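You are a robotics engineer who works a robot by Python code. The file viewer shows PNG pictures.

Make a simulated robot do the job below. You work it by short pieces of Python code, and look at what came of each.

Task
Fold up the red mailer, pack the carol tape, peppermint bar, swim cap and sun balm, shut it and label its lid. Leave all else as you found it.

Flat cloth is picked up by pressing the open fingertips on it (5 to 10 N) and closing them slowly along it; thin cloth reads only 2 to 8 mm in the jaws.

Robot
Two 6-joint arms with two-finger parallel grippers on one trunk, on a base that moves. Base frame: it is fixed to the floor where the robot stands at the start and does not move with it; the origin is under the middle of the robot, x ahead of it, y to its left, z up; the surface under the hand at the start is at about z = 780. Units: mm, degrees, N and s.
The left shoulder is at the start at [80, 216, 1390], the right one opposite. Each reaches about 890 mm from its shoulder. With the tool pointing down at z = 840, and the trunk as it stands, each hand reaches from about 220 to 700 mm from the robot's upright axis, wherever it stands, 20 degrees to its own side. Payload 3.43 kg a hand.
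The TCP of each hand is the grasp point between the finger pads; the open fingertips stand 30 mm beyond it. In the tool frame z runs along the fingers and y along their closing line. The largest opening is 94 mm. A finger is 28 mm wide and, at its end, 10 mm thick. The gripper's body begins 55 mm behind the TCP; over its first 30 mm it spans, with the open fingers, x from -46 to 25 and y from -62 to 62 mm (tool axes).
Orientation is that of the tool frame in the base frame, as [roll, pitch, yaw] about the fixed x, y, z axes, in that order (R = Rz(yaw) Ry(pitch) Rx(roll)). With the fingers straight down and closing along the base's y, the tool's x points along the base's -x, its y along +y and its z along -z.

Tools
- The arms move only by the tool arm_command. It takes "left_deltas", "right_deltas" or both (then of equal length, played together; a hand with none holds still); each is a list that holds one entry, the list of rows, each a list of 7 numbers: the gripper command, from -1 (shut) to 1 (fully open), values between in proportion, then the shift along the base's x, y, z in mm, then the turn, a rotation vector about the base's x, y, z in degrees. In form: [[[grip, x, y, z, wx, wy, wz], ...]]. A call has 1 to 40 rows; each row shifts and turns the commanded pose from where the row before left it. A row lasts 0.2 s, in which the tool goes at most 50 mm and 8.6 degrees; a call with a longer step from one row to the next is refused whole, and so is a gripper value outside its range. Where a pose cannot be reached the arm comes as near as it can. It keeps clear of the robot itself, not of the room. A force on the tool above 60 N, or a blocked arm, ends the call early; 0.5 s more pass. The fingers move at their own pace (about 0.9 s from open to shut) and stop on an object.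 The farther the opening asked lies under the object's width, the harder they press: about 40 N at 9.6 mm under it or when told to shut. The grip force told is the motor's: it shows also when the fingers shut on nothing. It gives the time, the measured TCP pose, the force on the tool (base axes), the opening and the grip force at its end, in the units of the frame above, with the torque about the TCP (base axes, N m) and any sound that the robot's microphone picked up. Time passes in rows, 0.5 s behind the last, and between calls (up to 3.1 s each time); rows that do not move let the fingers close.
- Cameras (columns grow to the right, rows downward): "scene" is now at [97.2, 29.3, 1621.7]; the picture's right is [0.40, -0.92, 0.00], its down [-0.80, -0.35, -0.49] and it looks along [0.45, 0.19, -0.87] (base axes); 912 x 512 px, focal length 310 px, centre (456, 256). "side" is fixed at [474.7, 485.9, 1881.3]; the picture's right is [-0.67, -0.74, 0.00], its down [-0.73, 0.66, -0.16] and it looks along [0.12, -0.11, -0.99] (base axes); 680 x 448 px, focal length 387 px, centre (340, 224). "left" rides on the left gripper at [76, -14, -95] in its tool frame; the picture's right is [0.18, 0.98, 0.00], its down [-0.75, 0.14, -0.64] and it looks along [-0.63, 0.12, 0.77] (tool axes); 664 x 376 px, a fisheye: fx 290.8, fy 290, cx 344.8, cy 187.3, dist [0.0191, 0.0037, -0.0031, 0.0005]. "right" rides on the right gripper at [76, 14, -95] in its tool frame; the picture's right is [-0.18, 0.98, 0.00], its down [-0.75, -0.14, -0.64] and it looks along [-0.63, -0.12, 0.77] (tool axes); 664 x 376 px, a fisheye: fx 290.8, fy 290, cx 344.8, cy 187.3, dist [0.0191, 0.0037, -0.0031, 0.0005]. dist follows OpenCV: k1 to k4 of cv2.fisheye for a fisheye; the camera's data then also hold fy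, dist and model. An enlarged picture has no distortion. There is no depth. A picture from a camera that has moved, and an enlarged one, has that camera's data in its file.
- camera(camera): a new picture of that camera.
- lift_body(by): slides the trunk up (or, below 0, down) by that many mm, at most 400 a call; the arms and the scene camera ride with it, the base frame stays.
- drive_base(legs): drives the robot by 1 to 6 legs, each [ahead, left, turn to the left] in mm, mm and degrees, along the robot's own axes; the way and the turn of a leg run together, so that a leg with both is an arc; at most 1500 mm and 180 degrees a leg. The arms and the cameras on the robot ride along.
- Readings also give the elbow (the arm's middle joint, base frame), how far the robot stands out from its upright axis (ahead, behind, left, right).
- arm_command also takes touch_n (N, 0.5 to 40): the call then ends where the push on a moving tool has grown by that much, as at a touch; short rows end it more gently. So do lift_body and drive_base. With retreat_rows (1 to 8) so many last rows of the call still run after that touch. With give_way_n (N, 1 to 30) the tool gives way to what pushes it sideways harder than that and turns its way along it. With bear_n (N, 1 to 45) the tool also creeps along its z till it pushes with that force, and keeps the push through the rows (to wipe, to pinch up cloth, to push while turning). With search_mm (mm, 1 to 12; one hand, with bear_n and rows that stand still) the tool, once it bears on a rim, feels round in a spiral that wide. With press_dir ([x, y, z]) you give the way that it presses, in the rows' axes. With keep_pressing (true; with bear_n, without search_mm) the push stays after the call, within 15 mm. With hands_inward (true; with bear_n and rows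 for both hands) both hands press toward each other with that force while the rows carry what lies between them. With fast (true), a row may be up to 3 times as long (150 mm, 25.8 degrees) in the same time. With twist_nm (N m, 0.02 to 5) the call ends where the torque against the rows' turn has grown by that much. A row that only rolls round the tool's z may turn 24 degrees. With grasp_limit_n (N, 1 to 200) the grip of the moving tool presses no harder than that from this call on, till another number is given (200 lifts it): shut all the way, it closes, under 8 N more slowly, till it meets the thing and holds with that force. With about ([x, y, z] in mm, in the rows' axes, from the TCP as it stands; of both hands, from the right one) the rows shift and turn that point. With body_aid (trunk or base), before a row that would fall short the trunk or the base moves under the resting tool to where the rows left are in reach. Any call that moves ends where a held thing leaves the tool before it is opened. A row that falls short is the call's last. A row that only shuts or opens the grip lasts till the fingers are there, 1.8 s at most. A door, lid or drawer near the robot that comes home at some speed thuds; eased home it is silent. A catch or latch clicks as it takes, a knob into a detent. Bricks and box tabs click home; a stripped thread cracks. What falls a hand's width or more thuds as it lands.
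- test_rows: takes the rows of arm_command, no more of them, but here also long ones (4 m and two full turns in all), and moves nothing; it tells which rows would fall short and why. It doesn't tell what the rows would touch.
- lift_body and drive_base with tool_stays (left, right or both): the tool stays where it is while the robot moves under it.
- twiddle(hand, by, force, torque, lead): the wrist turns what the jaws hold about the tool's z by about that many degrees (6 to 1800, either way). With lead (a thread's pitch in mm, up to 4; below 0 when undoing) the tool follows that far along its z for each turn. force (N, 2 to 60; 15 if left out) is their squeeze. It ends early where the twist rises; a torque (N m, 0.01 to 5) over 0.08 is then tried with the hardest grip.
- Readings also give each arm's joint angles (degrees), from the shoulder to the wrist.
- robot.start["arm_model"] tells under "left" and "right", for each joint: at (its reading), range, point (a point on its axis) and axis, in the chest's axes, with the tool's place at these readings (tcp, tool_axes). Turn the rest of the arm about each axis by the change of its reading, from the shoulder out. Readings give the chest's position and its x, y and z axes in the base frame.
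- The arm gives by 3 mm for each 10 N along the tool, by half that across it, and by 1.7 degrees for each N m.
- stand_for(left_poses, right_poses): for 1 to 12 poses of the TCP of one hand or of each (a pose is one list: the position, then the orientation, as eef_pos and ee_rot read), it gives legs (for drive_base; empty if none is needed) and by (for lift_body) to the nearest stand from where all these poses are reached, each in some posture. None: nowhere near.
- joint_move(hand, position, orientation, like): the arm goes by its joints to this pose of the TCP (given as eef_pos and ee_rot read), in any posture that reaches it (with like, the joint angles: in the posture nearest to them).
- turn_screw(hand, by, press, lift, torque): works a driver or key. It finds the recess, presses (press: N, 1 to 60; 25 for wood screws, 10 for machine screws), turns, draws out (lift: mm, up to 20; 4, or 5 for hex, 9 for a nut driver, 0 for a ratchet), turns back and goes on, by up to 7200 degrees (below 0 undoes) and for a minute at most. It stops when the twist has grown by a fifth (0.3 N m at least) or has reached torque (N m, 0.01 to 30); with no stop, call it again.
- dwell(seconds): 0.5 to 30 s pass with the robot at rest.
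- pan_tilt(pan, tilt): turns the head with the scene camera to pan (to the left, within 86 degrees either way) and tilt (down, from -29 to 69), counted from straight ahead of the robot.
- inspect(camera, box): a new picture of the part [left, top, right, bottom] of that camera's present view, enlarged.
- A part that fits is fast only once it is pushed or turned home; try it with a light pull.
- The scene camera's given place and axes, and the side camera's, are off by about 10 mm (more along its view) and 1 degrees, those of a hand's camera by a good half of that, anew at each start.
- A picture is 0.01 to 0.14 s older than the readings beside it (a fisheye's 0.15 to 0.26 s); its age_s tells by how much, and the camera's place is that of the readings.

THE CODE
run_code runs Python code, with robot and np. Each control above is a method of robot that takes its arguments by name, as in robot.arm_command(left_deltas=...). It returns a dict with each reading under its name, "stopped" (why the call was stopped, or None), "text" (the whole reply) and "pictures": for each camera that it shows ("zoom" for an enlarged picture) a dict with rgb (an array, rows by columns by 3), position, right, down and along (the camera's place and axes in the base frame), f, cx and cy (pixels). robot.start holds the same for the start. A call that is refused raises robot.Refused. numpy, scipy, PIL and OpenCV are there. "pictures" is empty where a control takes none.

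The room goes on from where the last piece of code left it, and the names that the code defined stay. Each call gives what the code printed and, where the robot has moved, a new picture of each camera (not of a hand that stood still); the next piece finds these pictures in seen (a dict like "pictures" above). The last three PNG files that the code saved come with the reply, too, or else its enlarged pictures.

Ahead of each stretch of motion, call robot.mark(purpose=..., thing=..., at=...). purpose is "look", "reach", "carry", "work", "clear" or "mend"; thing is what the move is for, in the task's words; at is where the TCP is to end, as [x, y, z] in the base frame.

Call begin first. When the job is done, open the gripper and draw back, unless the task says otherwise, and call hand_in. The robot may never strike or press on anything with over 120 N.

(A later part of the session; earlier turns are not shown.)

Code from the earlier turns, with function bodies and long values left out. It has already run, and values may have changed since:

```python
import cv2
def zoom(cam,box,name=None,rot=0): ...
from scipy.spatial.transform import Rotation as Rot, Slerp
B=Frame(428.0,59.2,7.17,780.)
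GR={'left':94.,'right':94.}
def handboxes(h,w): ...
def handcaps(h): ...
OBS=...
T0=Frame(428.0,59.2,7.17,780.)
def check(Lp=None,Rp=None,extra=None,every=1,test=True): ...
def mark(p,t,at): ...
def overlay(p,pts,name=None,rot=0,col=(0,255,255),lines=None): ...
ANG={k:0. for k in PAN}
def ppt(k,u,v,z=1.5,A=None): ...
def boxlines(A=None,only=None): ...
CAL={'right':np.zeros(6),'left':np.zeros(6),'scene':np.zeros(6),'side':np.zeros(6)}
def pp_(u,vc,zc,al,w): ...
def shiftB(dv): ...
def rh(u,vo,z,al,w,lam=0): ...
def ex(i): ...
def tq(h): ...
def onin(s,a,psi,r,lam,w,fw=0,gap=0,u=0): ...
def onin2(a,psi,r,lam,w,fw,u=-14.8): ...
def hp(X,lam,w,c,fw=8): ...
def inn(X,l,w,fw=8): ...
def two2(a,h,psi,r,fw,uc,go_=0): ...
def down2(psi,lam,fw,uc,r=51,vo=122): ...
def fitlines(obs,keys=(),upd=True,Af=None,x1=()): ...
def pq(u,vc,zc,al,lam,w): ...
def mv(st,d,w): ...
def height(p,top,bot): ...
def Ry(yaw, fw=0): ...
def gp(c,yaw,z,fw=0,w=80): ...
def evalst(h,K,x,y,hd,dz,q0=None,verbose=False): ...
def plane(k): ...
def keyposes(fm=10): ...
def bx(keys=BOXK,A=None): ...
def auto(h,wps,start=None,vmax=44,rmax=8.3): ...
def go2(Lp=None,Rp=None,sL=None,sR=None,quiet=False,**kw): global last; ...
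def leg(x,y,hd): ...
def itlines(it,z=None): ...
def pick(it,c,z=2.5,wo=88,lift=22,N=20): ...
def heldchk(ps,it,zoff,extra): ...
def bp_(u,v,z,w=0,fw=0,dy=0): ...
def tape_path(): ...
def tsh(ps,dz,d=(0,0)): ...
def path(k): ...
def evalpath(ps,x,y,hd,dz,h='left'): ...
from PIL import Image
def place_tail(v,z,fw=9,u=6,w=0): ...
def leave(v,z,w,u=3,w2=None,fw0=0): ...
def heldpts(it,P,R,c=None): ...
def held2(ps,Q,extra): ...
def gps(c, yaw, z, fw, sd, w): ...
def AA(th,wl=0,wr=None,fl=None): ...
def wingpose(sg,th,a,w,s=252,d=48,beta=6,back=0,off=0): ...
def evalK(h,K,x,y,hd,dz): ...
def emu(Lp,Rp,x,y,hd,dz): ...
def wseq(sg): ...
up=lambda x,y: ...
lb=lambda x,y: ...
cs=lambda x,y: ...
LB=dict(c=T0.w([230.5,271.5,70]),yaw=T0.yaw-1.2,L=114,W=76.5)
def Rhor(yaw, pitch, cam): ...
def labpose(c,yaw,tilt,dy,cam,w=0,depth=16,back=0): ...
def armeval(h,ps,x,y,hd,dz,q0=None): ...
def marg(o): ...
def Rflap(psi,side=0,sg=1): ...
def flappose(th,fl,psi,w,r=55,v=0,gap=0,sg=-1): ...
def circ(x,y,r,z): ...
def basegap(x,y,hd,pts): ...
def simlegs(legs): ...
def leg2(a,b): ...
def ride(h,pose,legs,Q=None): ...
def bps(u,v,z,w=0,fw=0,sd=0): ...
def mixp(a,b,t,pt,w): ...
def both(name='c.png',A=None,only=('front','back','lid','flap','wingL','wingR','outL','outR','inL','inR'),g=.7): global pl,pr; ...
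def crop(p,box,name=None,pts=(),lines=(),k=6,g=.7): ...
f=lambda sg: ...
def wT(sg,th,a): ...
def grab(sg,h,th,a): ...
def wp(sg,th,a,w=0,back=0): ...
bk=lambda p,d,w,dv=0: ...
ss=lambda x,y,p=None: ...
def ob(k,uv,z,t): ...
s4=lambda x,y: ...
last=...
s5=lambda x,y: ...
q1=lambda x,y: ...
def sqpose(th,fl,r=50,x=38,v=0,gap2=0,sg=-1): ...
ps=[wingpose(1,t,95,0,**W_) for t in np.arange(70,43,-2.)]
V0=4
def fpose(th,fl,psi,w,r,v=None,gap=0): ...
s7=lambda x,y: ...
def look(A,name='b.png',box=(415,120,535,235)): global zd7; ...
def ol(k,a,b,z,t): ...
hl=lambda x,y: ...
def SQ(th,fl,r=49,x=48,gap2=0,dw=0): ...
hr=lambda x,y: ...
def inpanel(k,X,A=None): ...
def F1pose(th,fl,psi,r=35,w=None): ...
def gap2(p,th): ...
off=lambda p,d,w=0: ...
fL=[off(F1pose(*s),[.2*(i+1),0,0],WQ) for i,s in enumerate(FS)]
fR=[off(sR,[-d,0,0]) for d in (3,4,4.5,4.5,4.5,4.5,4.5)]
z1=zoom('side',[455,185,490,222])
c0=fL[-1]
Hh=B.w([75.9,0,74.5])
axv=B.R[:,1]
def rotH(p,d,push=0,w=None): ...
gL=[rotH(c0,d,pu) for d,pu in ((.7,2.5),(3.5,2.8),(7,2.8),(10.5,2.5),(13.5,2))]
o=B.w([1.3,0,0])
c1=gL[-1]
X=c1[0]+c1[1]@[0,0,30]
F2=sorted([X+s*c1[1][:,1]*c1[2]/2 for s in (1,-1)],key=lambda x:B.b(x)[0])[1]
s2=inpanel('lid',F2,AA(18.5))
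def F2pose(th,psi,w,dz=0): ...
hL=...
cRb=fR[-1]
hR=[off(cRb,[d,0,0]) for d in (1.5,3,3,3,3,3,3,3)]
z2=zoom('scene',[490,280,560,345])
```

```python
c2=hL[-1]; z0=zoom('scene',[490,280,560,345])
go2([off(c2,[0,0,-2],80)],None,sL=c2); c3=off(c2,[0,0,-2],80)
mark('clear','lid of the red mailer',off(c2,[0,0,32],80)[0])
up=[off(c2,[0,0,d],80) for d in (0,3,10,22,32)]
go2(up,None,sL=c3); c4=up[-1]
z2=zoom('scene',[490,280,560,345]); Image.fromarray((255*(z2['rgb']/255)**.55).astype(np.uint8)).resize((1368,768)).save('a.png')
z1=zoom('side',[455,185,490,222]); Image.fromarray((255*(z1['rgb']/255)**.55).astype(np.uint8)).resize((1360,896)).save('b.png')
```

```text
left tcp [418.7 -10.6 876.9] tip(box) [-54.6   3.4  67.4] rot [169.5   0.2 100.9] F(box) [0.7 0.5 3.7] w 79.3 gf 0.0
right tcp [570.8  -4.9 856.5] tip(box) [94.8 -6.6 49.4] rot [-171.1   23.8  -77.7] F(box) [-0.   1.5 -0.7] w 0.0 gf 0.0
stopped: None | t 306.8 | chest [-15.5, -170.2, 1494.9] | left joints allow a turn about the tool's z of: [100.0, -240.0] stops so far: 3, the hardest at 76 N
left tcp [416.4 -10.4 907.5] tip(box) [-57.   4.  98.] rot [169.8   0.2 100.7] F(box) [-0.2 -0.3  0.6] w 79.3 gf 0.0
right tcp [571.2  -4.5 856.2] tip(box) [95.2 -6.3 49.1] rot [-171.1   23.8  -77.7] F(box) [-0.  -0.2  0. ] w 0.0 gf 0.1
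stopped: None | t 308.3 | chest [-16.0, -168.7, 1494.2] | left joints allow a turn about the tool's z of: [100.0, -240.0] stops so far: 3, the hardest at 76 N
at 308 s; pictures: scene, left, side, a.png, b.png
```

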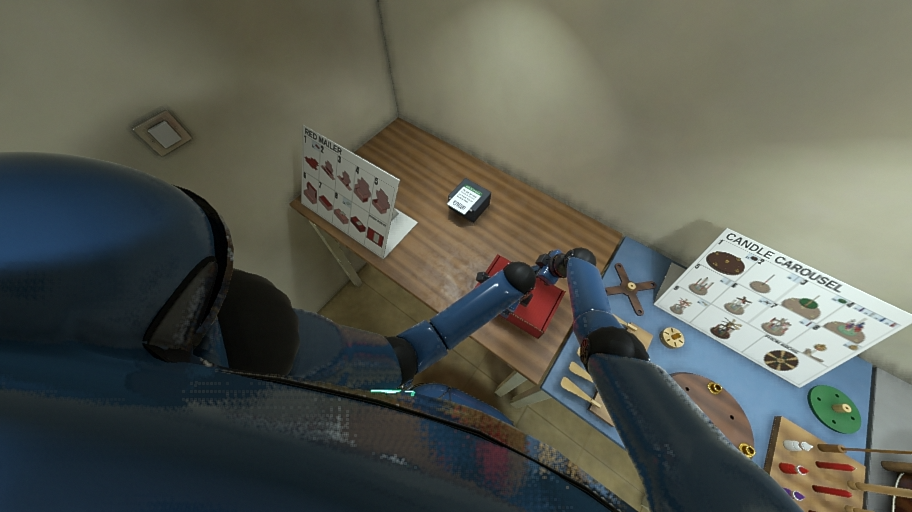

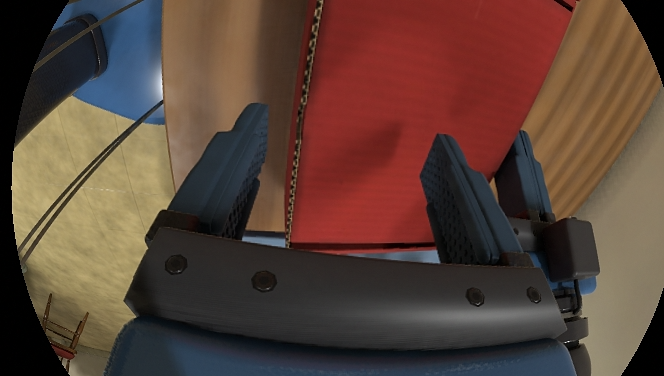

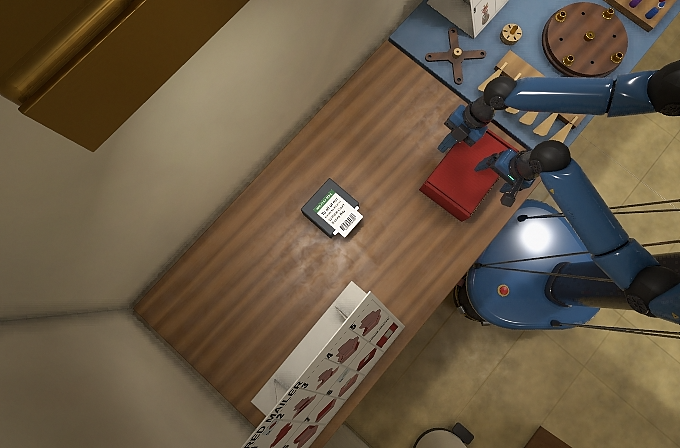

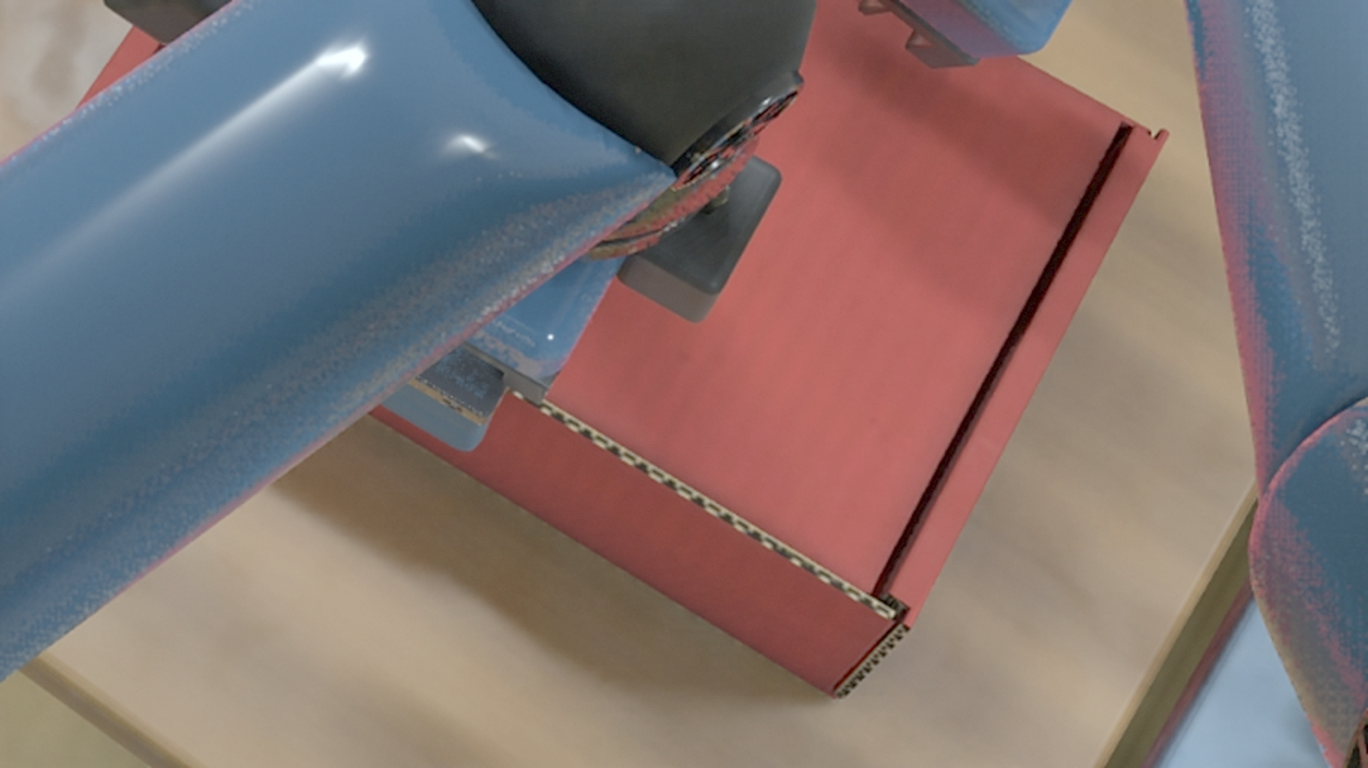

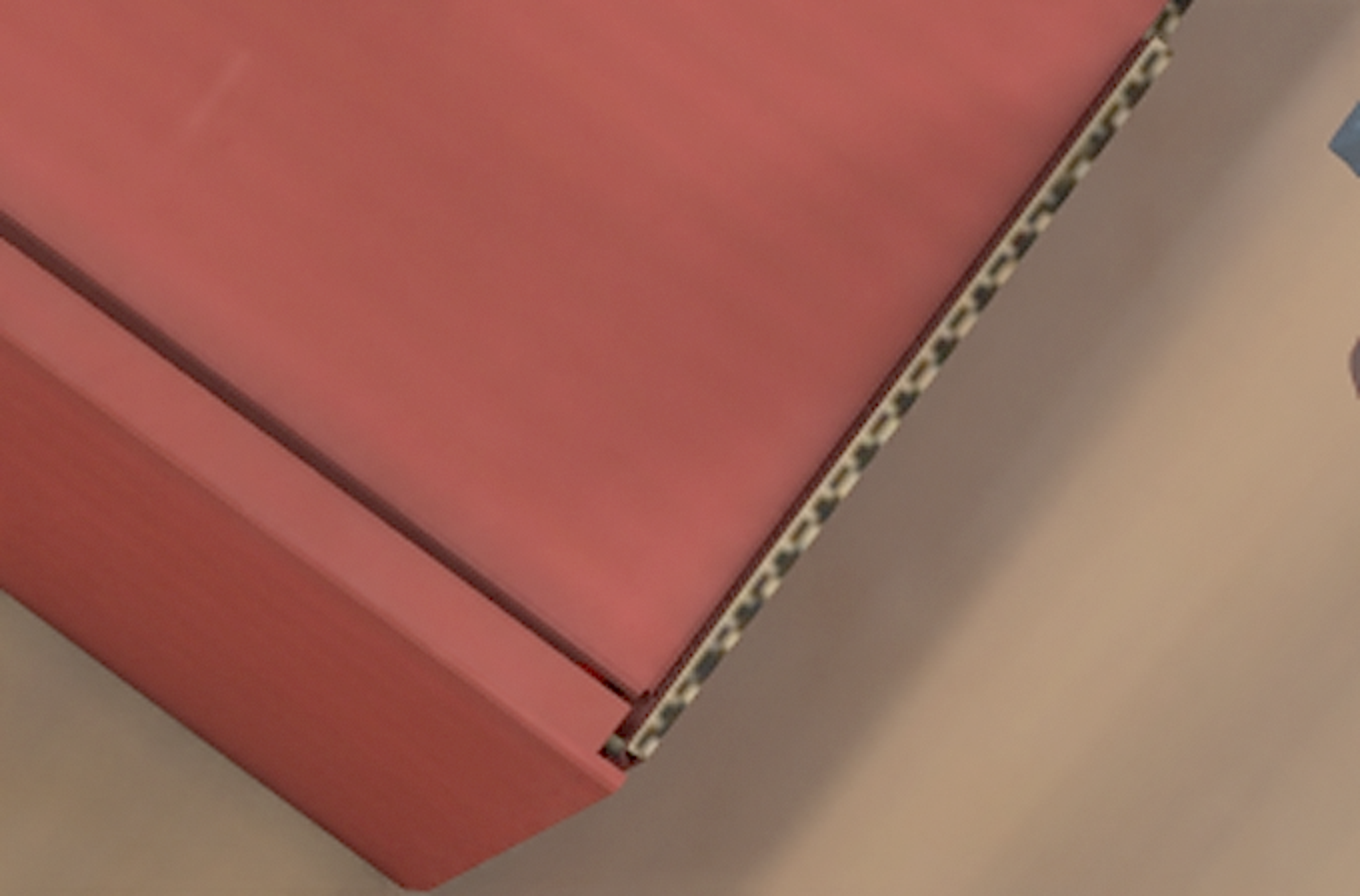

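```python
import inspect as _insp
names=['labpose','Rhor','go2','auto','pad','torows','check','emu','armeval','marg','leg','mark','tcp','Ru','Rl','Rflap','gp','bp_','off','bk','cur','curcmd','zoom','look','crop','overlay','proj','onz','tri','corr','tipc','handsd','handpts','ik','fk','both','fitlines','ol','bx','show','mixp']
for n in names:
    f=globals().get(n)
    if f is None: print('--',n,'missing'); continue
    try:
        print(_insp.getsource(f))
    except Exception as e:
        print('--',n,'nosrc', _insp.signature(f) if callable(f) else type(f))
```

```text
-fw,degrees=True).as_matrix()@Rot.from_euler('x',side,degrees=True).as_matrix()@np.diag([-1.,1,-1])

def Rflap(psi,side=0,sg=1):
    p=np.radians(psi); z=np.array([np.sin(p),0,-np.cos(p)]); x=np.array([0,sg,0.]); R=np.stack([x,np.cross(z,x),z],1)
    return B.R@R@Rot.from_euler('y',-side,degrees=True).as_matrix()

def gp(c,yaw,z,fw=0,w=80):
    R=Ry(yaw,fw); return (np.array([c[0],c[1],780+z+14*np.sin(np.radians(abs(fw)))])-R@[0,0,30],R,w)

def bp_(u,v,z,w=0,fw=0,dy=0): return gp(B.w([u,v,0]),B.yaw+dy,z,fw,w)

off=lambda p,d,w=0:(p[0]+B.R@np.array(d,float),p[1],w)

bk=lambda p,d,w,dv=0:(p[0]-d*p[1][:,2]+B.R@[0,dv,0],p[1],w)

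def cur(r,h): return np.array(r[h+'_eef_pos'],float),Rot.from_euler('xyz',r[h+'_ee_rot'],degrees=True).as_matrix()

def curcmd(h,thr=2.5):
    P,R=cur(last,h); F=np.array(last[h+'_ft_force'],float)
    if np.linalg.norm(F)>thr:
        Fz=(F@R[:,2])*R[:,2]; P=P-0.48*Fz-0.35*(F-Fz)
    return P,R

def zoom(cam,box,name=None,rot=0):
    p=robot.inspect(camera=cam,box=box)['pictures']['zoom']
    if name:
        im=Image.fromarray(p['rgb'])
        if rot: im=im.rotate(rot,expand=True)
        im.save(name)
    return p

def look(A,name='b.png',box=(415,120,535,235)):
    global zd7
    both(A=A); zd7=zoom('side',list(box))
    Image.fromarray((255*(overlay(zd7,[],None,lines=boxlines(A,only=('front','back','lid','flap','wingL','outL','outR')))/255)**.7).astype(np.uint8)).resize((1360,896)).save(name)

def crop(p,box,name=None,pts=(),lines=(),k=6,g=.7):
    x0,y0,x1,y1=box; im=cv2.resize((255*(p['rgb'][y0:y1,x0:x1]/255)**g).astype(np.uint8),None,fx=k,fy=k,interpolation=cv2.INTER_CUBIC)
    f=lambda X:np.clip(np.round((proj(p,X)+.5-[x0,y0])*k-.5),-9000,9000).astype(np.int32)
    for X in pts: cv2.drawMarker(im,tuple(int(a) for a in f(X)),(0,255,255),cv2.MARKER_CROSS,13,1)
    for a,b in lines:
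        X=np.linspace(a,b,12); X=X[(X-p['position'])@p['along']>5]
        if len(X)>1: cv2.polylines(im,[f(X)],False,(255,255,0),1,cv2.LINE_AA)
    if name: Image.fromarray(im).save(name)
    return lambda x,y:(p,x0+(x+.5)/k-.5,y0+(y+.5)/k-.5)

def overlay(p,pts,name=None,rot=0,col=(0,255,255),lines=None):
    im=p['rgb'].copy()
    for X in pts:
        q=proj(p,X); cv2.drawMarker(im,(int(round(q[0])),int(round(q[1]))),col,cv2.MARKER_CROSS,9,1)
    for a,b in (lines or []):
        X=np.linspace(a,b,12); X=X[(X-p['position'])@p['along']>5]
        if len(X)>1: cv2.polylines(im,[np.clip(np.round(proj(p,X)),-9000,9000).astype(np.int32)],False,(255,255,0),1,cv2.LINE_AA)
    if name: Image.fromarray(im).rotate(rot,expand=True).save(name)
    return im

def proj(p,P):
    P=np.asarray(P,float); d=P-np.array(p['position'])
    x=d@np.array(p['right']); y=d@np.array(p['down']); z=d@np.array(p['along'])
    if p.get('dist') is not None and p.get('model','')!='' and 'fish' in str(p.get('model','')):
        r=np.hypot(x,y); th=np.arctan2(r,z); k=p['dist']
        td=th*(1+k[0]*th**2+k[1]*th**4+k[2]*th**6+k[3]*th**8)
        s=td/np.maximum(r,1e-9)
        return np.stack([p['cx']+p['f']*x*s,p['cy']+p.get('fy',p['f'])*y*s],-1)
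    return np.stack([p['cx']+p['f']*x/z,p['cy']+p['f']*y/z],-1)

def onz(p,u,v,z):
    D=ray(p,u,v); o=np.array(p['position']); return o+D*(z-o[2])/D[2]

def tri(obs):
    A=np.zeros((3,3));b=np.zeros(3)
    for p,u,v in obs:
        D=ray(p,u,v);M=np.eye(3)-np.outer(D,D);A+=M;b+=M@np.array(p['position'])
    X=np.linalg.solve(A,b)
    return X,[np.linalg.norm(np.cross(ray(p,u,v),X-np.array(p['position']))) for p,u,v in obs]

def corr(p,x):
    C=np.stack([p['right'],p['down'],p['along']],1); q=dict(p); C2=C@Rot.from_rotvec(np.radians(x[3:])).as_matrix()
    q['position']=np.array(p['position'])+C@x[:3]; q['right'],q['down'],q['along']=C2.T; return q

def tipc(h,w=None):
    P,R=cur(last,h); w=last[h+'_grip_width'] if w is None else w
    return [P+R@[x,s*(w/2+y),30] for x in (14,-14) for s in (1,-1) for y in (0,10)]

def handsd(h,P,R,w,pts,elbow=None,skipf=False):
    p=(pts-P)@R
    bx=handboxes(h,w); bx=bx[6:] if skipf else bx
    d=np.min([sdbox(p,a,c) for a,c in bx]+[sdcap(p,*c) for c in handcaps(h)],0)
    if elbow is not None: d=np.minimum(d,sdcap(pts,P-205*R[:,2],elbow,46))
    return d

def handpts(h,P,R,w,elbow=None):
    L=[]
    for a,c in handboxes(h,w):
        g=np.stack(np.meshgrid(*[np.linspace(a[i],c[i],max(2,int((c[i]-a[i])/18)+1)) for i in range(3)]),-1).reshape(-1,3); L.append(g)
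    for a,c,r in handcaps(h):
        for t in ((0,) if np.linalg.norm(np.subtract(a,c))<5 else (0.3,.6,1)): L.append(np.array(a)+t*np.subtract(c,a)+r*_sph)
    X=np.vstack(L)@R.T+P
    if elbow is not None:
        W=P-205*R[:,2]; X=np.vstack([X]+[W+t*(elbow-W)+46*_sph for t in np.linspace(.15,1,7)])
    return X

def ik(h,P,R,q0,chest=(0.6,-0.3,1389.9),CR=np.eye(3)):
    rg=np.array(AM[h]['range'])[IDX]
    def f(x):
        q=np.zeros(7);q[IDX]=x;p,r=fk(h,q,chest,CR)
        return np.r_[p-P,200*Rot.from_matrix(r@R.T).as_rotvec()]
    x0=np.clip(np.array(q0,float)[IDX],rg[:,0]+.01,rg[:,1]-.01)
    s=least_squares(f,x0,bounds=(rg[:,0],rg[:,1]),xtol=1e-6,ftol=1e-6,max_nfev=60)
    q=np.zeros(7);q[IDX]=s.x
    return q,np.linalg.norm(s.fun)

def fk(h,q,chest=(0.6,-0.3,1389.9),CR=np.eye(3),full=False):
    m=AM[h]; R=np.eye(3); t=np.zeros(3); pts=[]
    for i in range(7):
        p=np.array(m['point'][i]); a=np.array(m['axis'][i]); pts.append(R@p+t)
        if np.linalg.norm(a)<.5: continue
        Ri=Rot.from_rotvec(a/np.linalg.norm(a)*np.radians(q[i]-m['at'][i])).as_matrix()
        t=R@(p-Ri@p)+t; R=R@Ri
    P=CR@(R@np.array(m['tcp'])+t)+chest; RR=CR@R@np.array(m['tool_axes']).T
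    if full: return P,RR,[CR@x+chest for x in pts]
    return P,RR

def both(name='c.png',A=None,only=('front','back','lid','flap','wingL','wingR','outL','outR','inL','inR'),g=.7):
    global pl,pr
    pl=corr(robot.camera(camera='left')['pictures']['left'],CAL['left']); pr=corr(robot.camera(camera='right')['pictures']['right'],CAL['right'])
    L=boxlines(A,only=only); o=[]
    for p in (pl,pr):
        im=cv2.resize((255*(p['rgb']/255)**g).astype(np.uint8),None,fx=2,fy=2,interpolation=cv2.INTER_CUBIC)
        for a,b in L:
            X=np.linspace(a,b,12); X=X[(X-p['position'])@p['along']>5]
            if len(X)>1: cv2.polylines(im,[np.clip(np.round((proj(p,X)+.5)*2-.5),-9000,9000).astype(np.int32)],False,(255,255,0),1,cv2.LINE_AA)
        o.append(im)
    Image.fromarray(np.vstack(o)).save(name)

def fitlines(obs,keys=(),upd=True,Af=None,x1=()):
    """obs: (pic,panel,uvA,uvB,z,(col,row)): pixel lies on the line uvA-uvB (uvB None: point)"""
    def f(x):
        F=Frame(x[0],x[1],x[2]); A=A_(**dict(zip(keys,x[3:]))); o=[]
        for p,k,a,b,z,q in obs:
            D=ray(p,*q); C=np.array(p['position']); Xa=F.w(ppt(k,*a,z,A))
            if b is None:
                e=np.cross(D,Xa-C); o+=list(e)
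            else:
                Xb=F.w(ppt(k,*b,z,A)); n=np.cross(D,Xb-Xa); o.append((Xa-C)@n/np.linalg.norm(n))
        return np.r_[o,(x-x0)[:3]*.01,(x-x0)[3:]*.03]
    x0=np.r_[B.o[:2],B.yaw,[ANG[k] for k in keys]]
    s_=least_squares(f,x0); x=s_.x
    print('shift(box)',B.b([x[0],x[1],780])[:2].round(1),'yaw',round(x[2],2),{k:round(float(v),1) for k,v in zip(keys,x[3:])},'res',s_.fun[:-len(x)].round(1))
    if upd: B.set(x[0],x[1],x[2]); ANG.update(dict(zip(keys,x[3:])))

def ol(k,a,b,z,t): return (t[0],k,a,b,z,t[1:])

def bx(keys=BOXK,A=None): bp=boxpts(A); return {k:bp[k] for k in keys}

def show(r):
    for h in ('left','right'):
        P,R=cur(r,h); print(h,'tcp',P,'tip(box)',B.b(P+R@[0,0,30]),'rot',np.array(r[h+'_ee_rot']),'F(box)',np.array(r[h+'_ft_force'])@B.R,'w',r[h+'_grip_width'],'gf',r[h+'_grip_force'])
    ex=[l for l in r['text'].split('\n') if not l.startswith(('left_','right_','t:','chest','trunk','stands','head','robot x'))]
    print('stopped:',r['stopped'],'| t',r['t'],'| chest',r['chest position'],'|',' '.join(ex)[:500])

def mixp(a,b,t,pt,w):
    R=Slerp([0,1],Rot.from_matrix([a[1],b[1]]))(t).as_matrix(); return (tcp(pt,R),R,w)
at 308 s; pictures: none, as the robot has not moved
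```

```python
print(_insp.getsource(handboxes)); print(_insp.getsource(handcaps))
print(LB.o,LB.yaw,T0.o,T0.yaw,B.o,B.yaw); print({k:(v.shape) for k,v in OBS.items()} if isinstance(OBS,dict) else type(OBS)); print(ANG); print(GR); print(CAL)
print(last['text'])
ps=robot.camera(camera='scene')['pictures']['scene']; pd=robot.camera(camera='side')['pictures']['side']
Image.fromarray(ps['rgb']).resize((1824,1024),Image.BICUBIC).save('a.png'); Image.fromarray(pd['rgb']).resize((1360,896),Image.BICUBIC).save('b.png')
```

```text
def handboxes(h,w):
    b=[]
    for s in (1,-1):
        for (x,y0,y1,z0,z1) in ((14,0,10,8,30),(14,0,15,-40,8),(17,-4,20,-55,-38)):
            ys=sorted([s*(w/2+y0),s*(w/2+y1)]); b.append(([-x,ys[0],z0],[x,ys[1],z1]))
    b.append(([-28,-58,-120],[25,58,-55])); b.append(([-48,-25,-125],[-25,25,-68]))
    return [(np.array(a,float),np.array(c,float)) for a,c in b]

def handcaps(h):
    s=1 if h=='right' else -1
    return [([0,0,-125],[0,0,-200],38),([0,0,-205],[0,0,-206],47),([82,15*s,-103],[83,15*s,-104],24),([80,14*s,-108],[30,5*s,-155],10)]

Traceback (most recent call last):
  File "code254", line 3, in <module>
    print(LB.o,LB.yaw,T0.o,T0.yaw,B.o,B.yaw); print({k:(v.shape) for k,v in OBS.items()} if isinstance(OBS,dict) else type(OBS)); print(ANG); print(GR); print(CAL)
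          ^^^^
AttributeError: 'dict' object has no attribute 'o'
at 308 s; pictures: none, as the robot has not moved
```

```python
print(LB); print(T0.o,T0.yaw,B.o,B.yaw); print(OBS); print(ANG); print(GR); print(CAL)
print(last['text'])
ps=robot.camera(camera='scene')['pictures']['scene']; pd=robot.camera(camera='side')['pictures']['side']
Image.fromarray(ps['rgb']).resize((1824,1024),Image.BICUBIC).save('a.png'); Image.fromarray(pd['rgb']).resize((1360,896),Image.BICUBIC).save('b.png')
```

```text
{'c': array([622.8, 357.3, 850. ]), 'yaw': 5.97, 'L': 114, 'W': 76.5}
[428.   59.2 780. ] 7.17 [478.4  -3.  780. ] 10.530634615089669
{'card': ([10, 374, 0], [60, 900, 270]), 'disp': ([175, 200, 0], [326, 334, 73]), 'blades': ([-125, -480, -8], [180, -297, 35]), 'star': ([215, -425, 0], [365, -275, 40]), 'card2': ([270, -900, 0], [490, -425, 260]), 'wall': ([492, -900, -800], [600, 900, 1500]), 'table': ([-143, -251, -40], [492, 900, 0]), 'cardlow': ([-120, 374, 0], [-40, 900, 120]), 'cardmid': ([-40, 374, 0], [10, 900, 200])}
{'base': 0.0, 'front': np.float64(91.1941379445751), 'back': 90.5, 'lid': np.float64(61.45110455871063), 'flap': np.float64(58.30054499391467), 'feL': 90, 'beL': 90, 'wingL': 88, 'outL': 90, 'stripL': 80, 'inL': 100, 'feR': 90, 'beR': 90, 'wingR': 88, 'outR': 90, 'stripR': 80, 'inR': 100}
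{'left': 80, 'right': 0}
{'right': array([-7.7,  6.3, -3.8,  0.2,  1.6, -0.1]), 'left': array([-3. ,  0.8,  2.5,  0.4, -0.3,  0.6]), 'scene': array([0., 0., 0., 0., 0., 0.]), 'side': array([0., 0., 0., 0., 0., 0.])}
t: 308.3
left_eef_pos: [416.4, -10.4, 907.5]
left_ee_rot: [169.8, 0.2, 100.7]
left_ft_force: [-0.1, -0.3, 0.6]
left_wrist_torque: [-0.03, 0.0, -0.02]
left_grip_width: 79.3
left_grip_force: 0.0
left_joint angles: [-29.5, 6.5, 0.0, 85.1, -3.6, -82.2, -67.9]
left_elbow: [68.1, 45.1, 1134.9]
right_eef_pos: [571.2, -4.5, 856.2]
right_ee_rot: [-171.1, 23.8, -77.7]
right_ft_force: [0.0, -0.2, 0.0]
right_wrist_torque: [-0.03, -0.06, 0.03]
right_grip_width: 0.0
right_grip_force: 0.1
right_joint angles: [-12.6, 33.4, 0.0, 31.0, 25.3, -50.3, -83.2]
right_elbow: [325.2, -234.4, 1211.1]
left joints allow a turn about the tool's z of: [100.0, -240.0]
trunk travel left (down, up): [-826.0, 14.0]
robot x, y, heading: [-14.4, -171.5, 18.5]
stands out: [648.0, 399.0, 372.0, 343.0]
chest position: [-16.0, -168.7, 1494.2]
chest axes: [[0.9487, 0.3161, -0.0002], [-0.3161, 0.9487, 0.0], [0.0002, 0.0, 1.0]]
head pan, tilt: [23.6, 60.9]
stops so far: 3, the hardest at 76 N
at 308 s; pictures: a.png, b.png
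```

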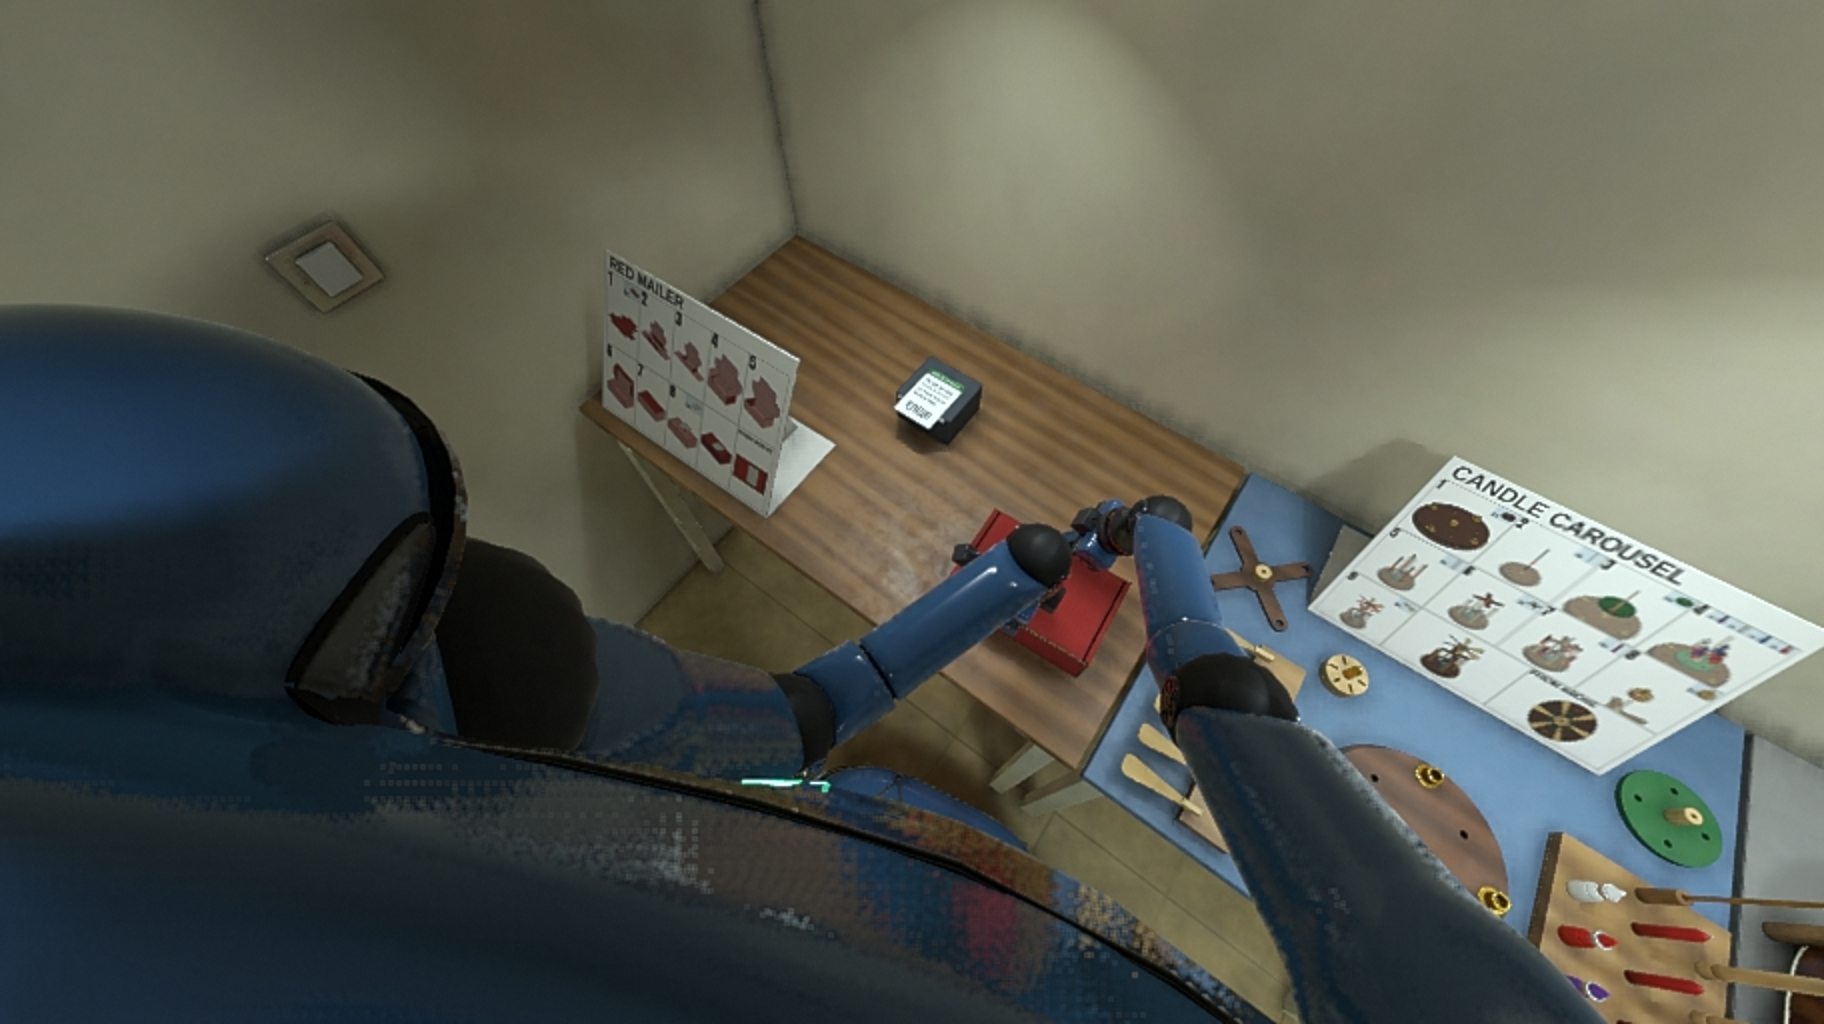

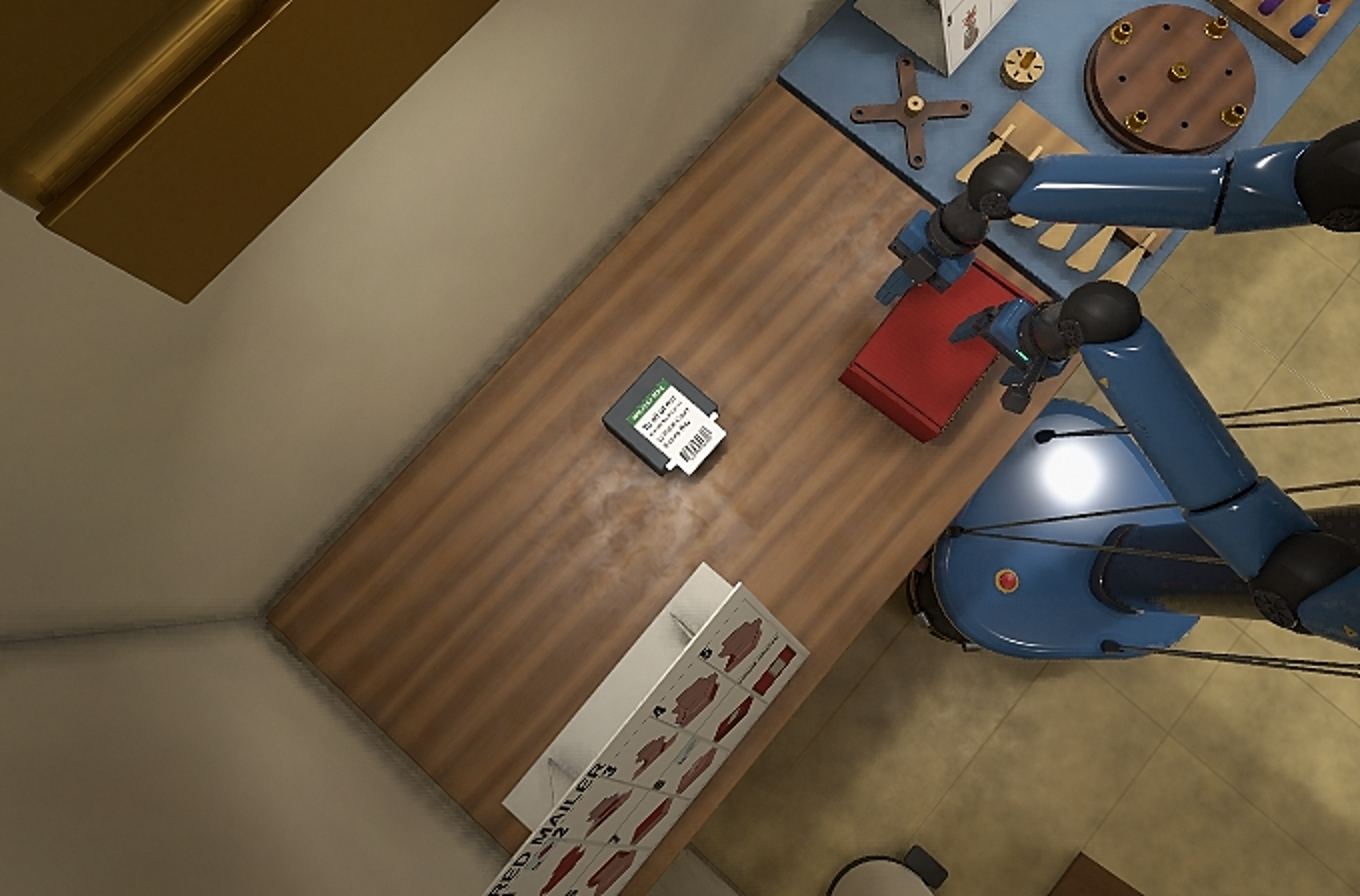

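```python
z1=zoom('scene',[325,190,400,262]); z2=zoom('scene',[438,170,502,232]); z3=zoom('side',[292,170,372,245]); z4=zoom('side',[335,300,412,360])
def big(p,k=1,g=.8): return cv2.resize((255*(p['rgb']/255)**g).astype(np.uint8),None,fx=k,fy=k,interpolation=cv2.INTER_CUBIC)
Image.fromarray(big(z1,2)).save('a.png'); Image.fromarray(big(z2,2)).save('b.png'); Image.fromarray(big(z3,2)).save('c.png')
print(z1['rgb'].shape,z2['rgb'].shape,z3['rgb'].shape)
```

```text
(512, 912, 3) (512, 912, 3) (448, 680, 3)
at 308 s; pictures: a.png, b.png, c.png
```

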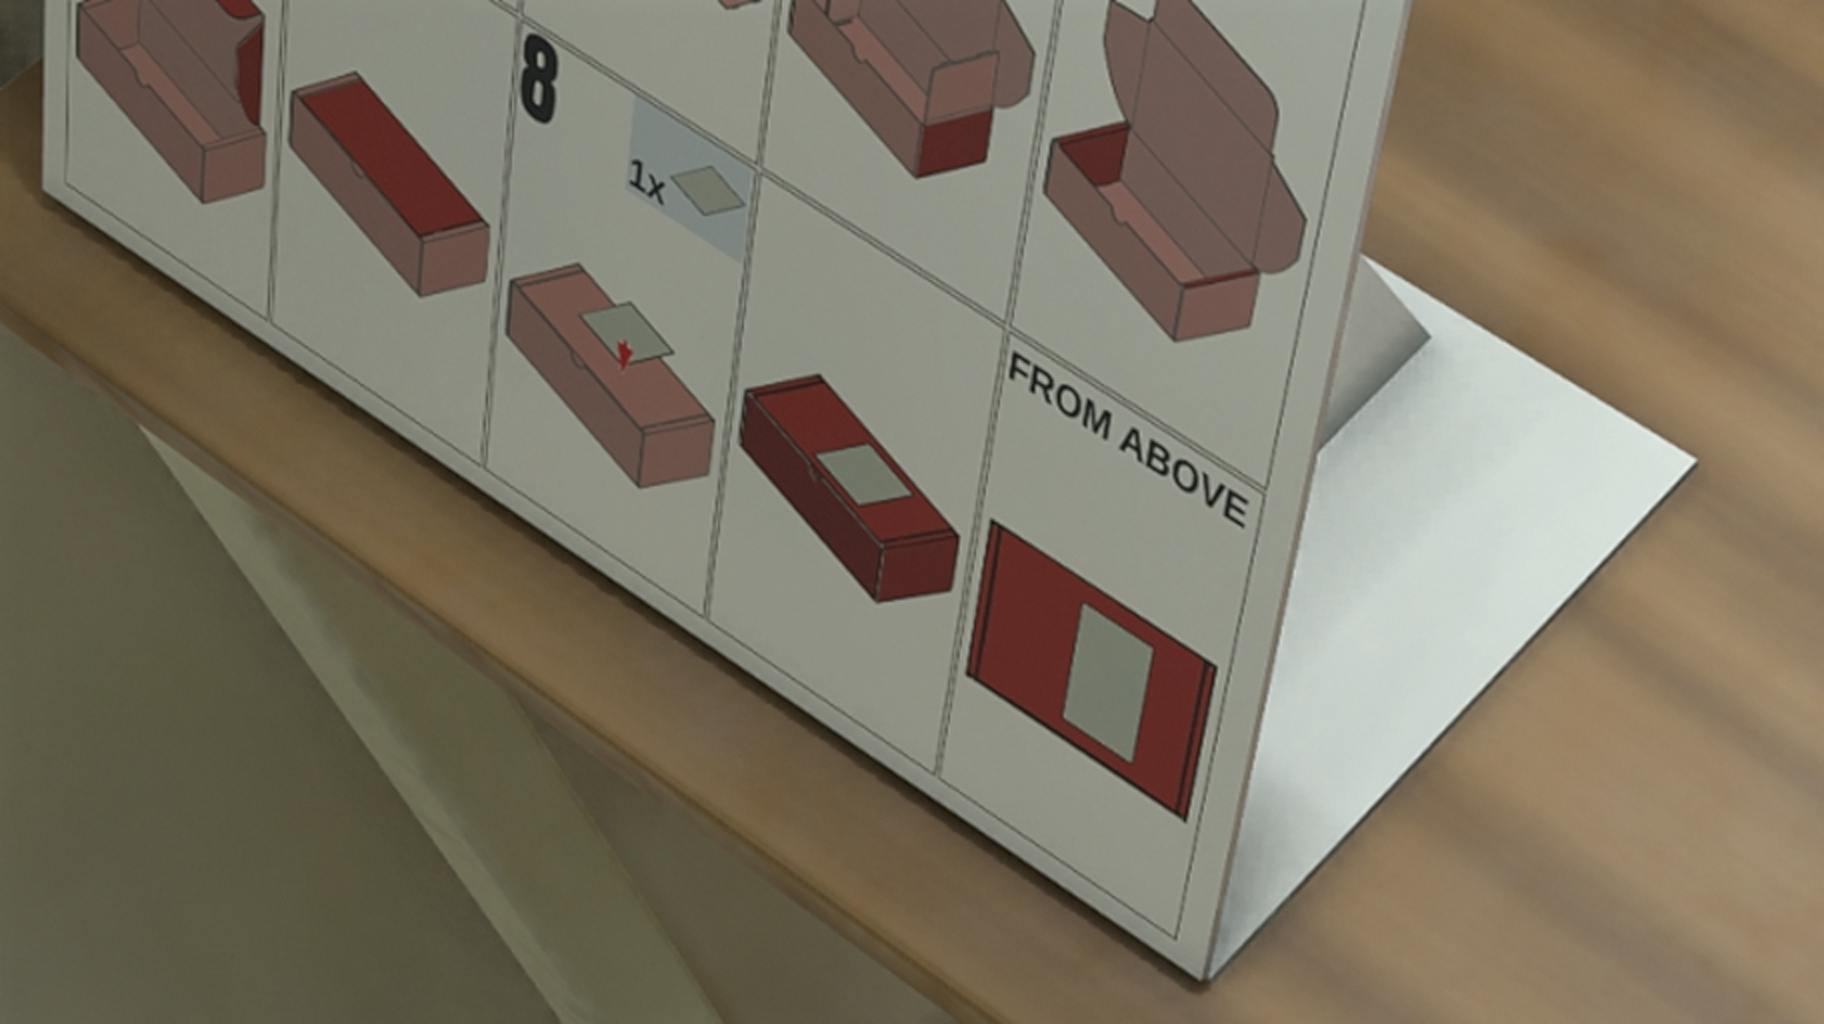

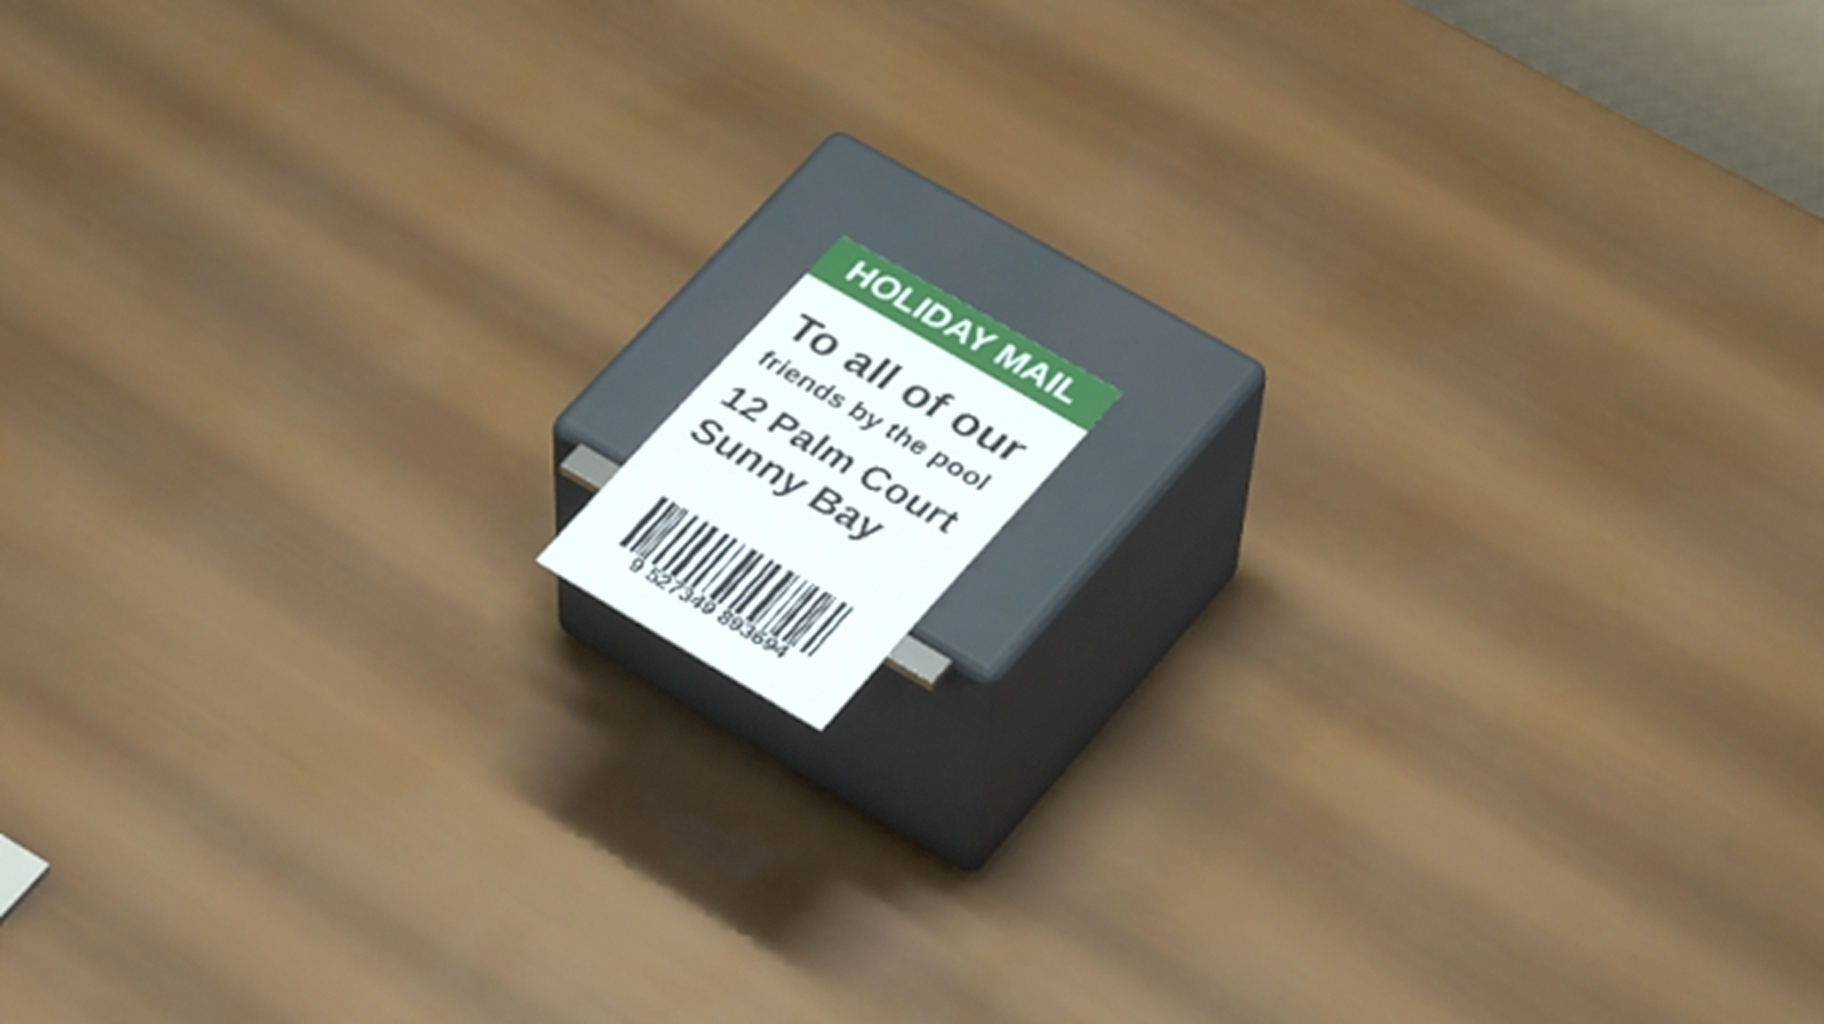

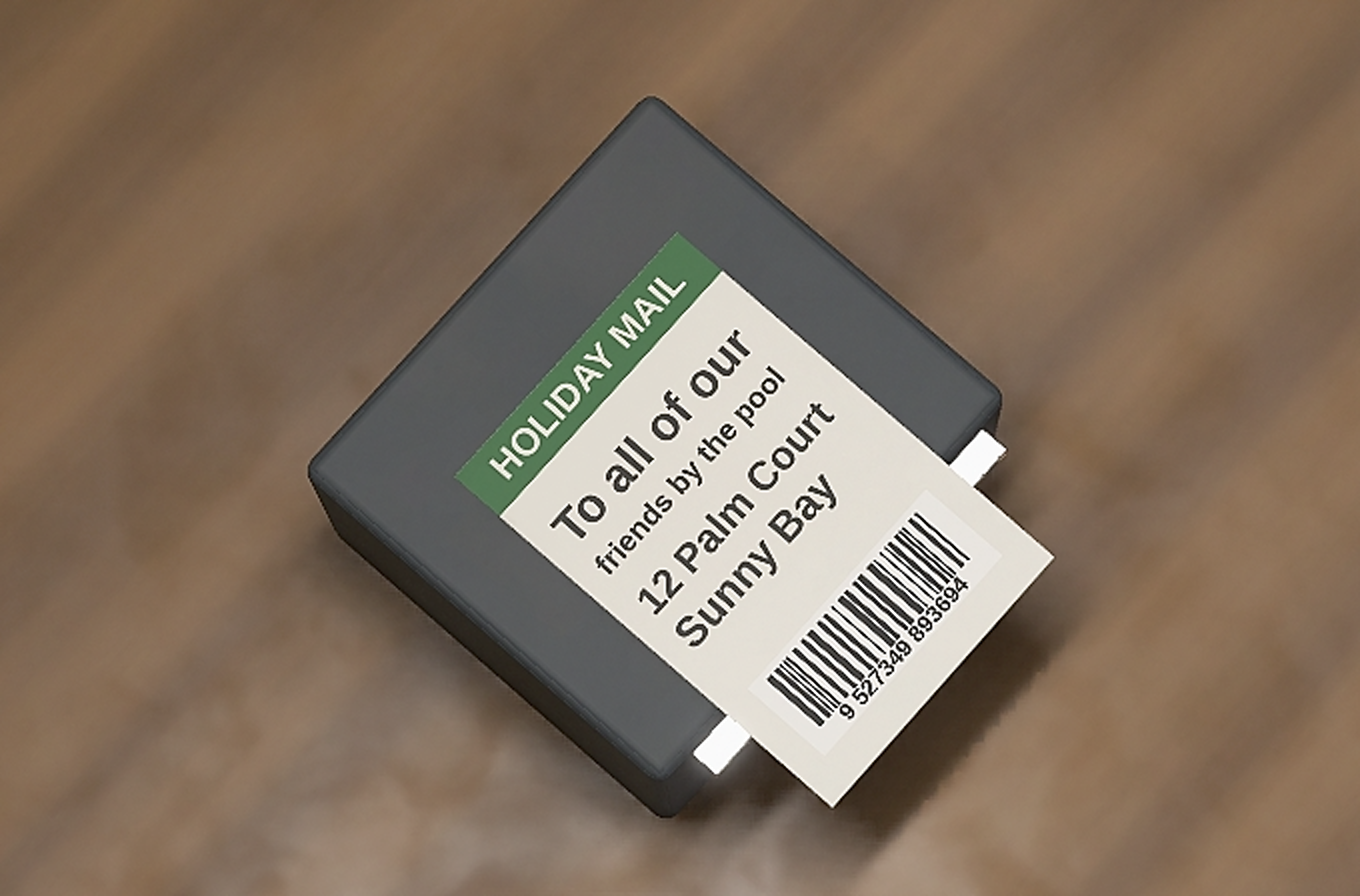

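```python
za=zoom('scene',[362,222,390,250]); zb=zoom('side',[372,320,404,352])
Image.fromarray(big(za,2)).save('a.png'); Image.fromarray(big(zb,2)).save('b.png')
H=cv2.getPerspectiveTransform(np.float32([[992,520],[1217,665],[1187,820],[968,675]]),np.float32([[-125,77],[125,77],[125,-77],[-125,-77]]))
print(cv2.perspectiveTransform(np.float32([[[1085,603],[1153,648],[1134,762],[1063,716]]]),H).round(1))
```

```text
[[[-16.3  56.8]
  [ 59.4  55.9]
  [ 61.3 -56.3]
  [-19.  -57. ]]]
at 308 s; pictures: a.png, b.png
```

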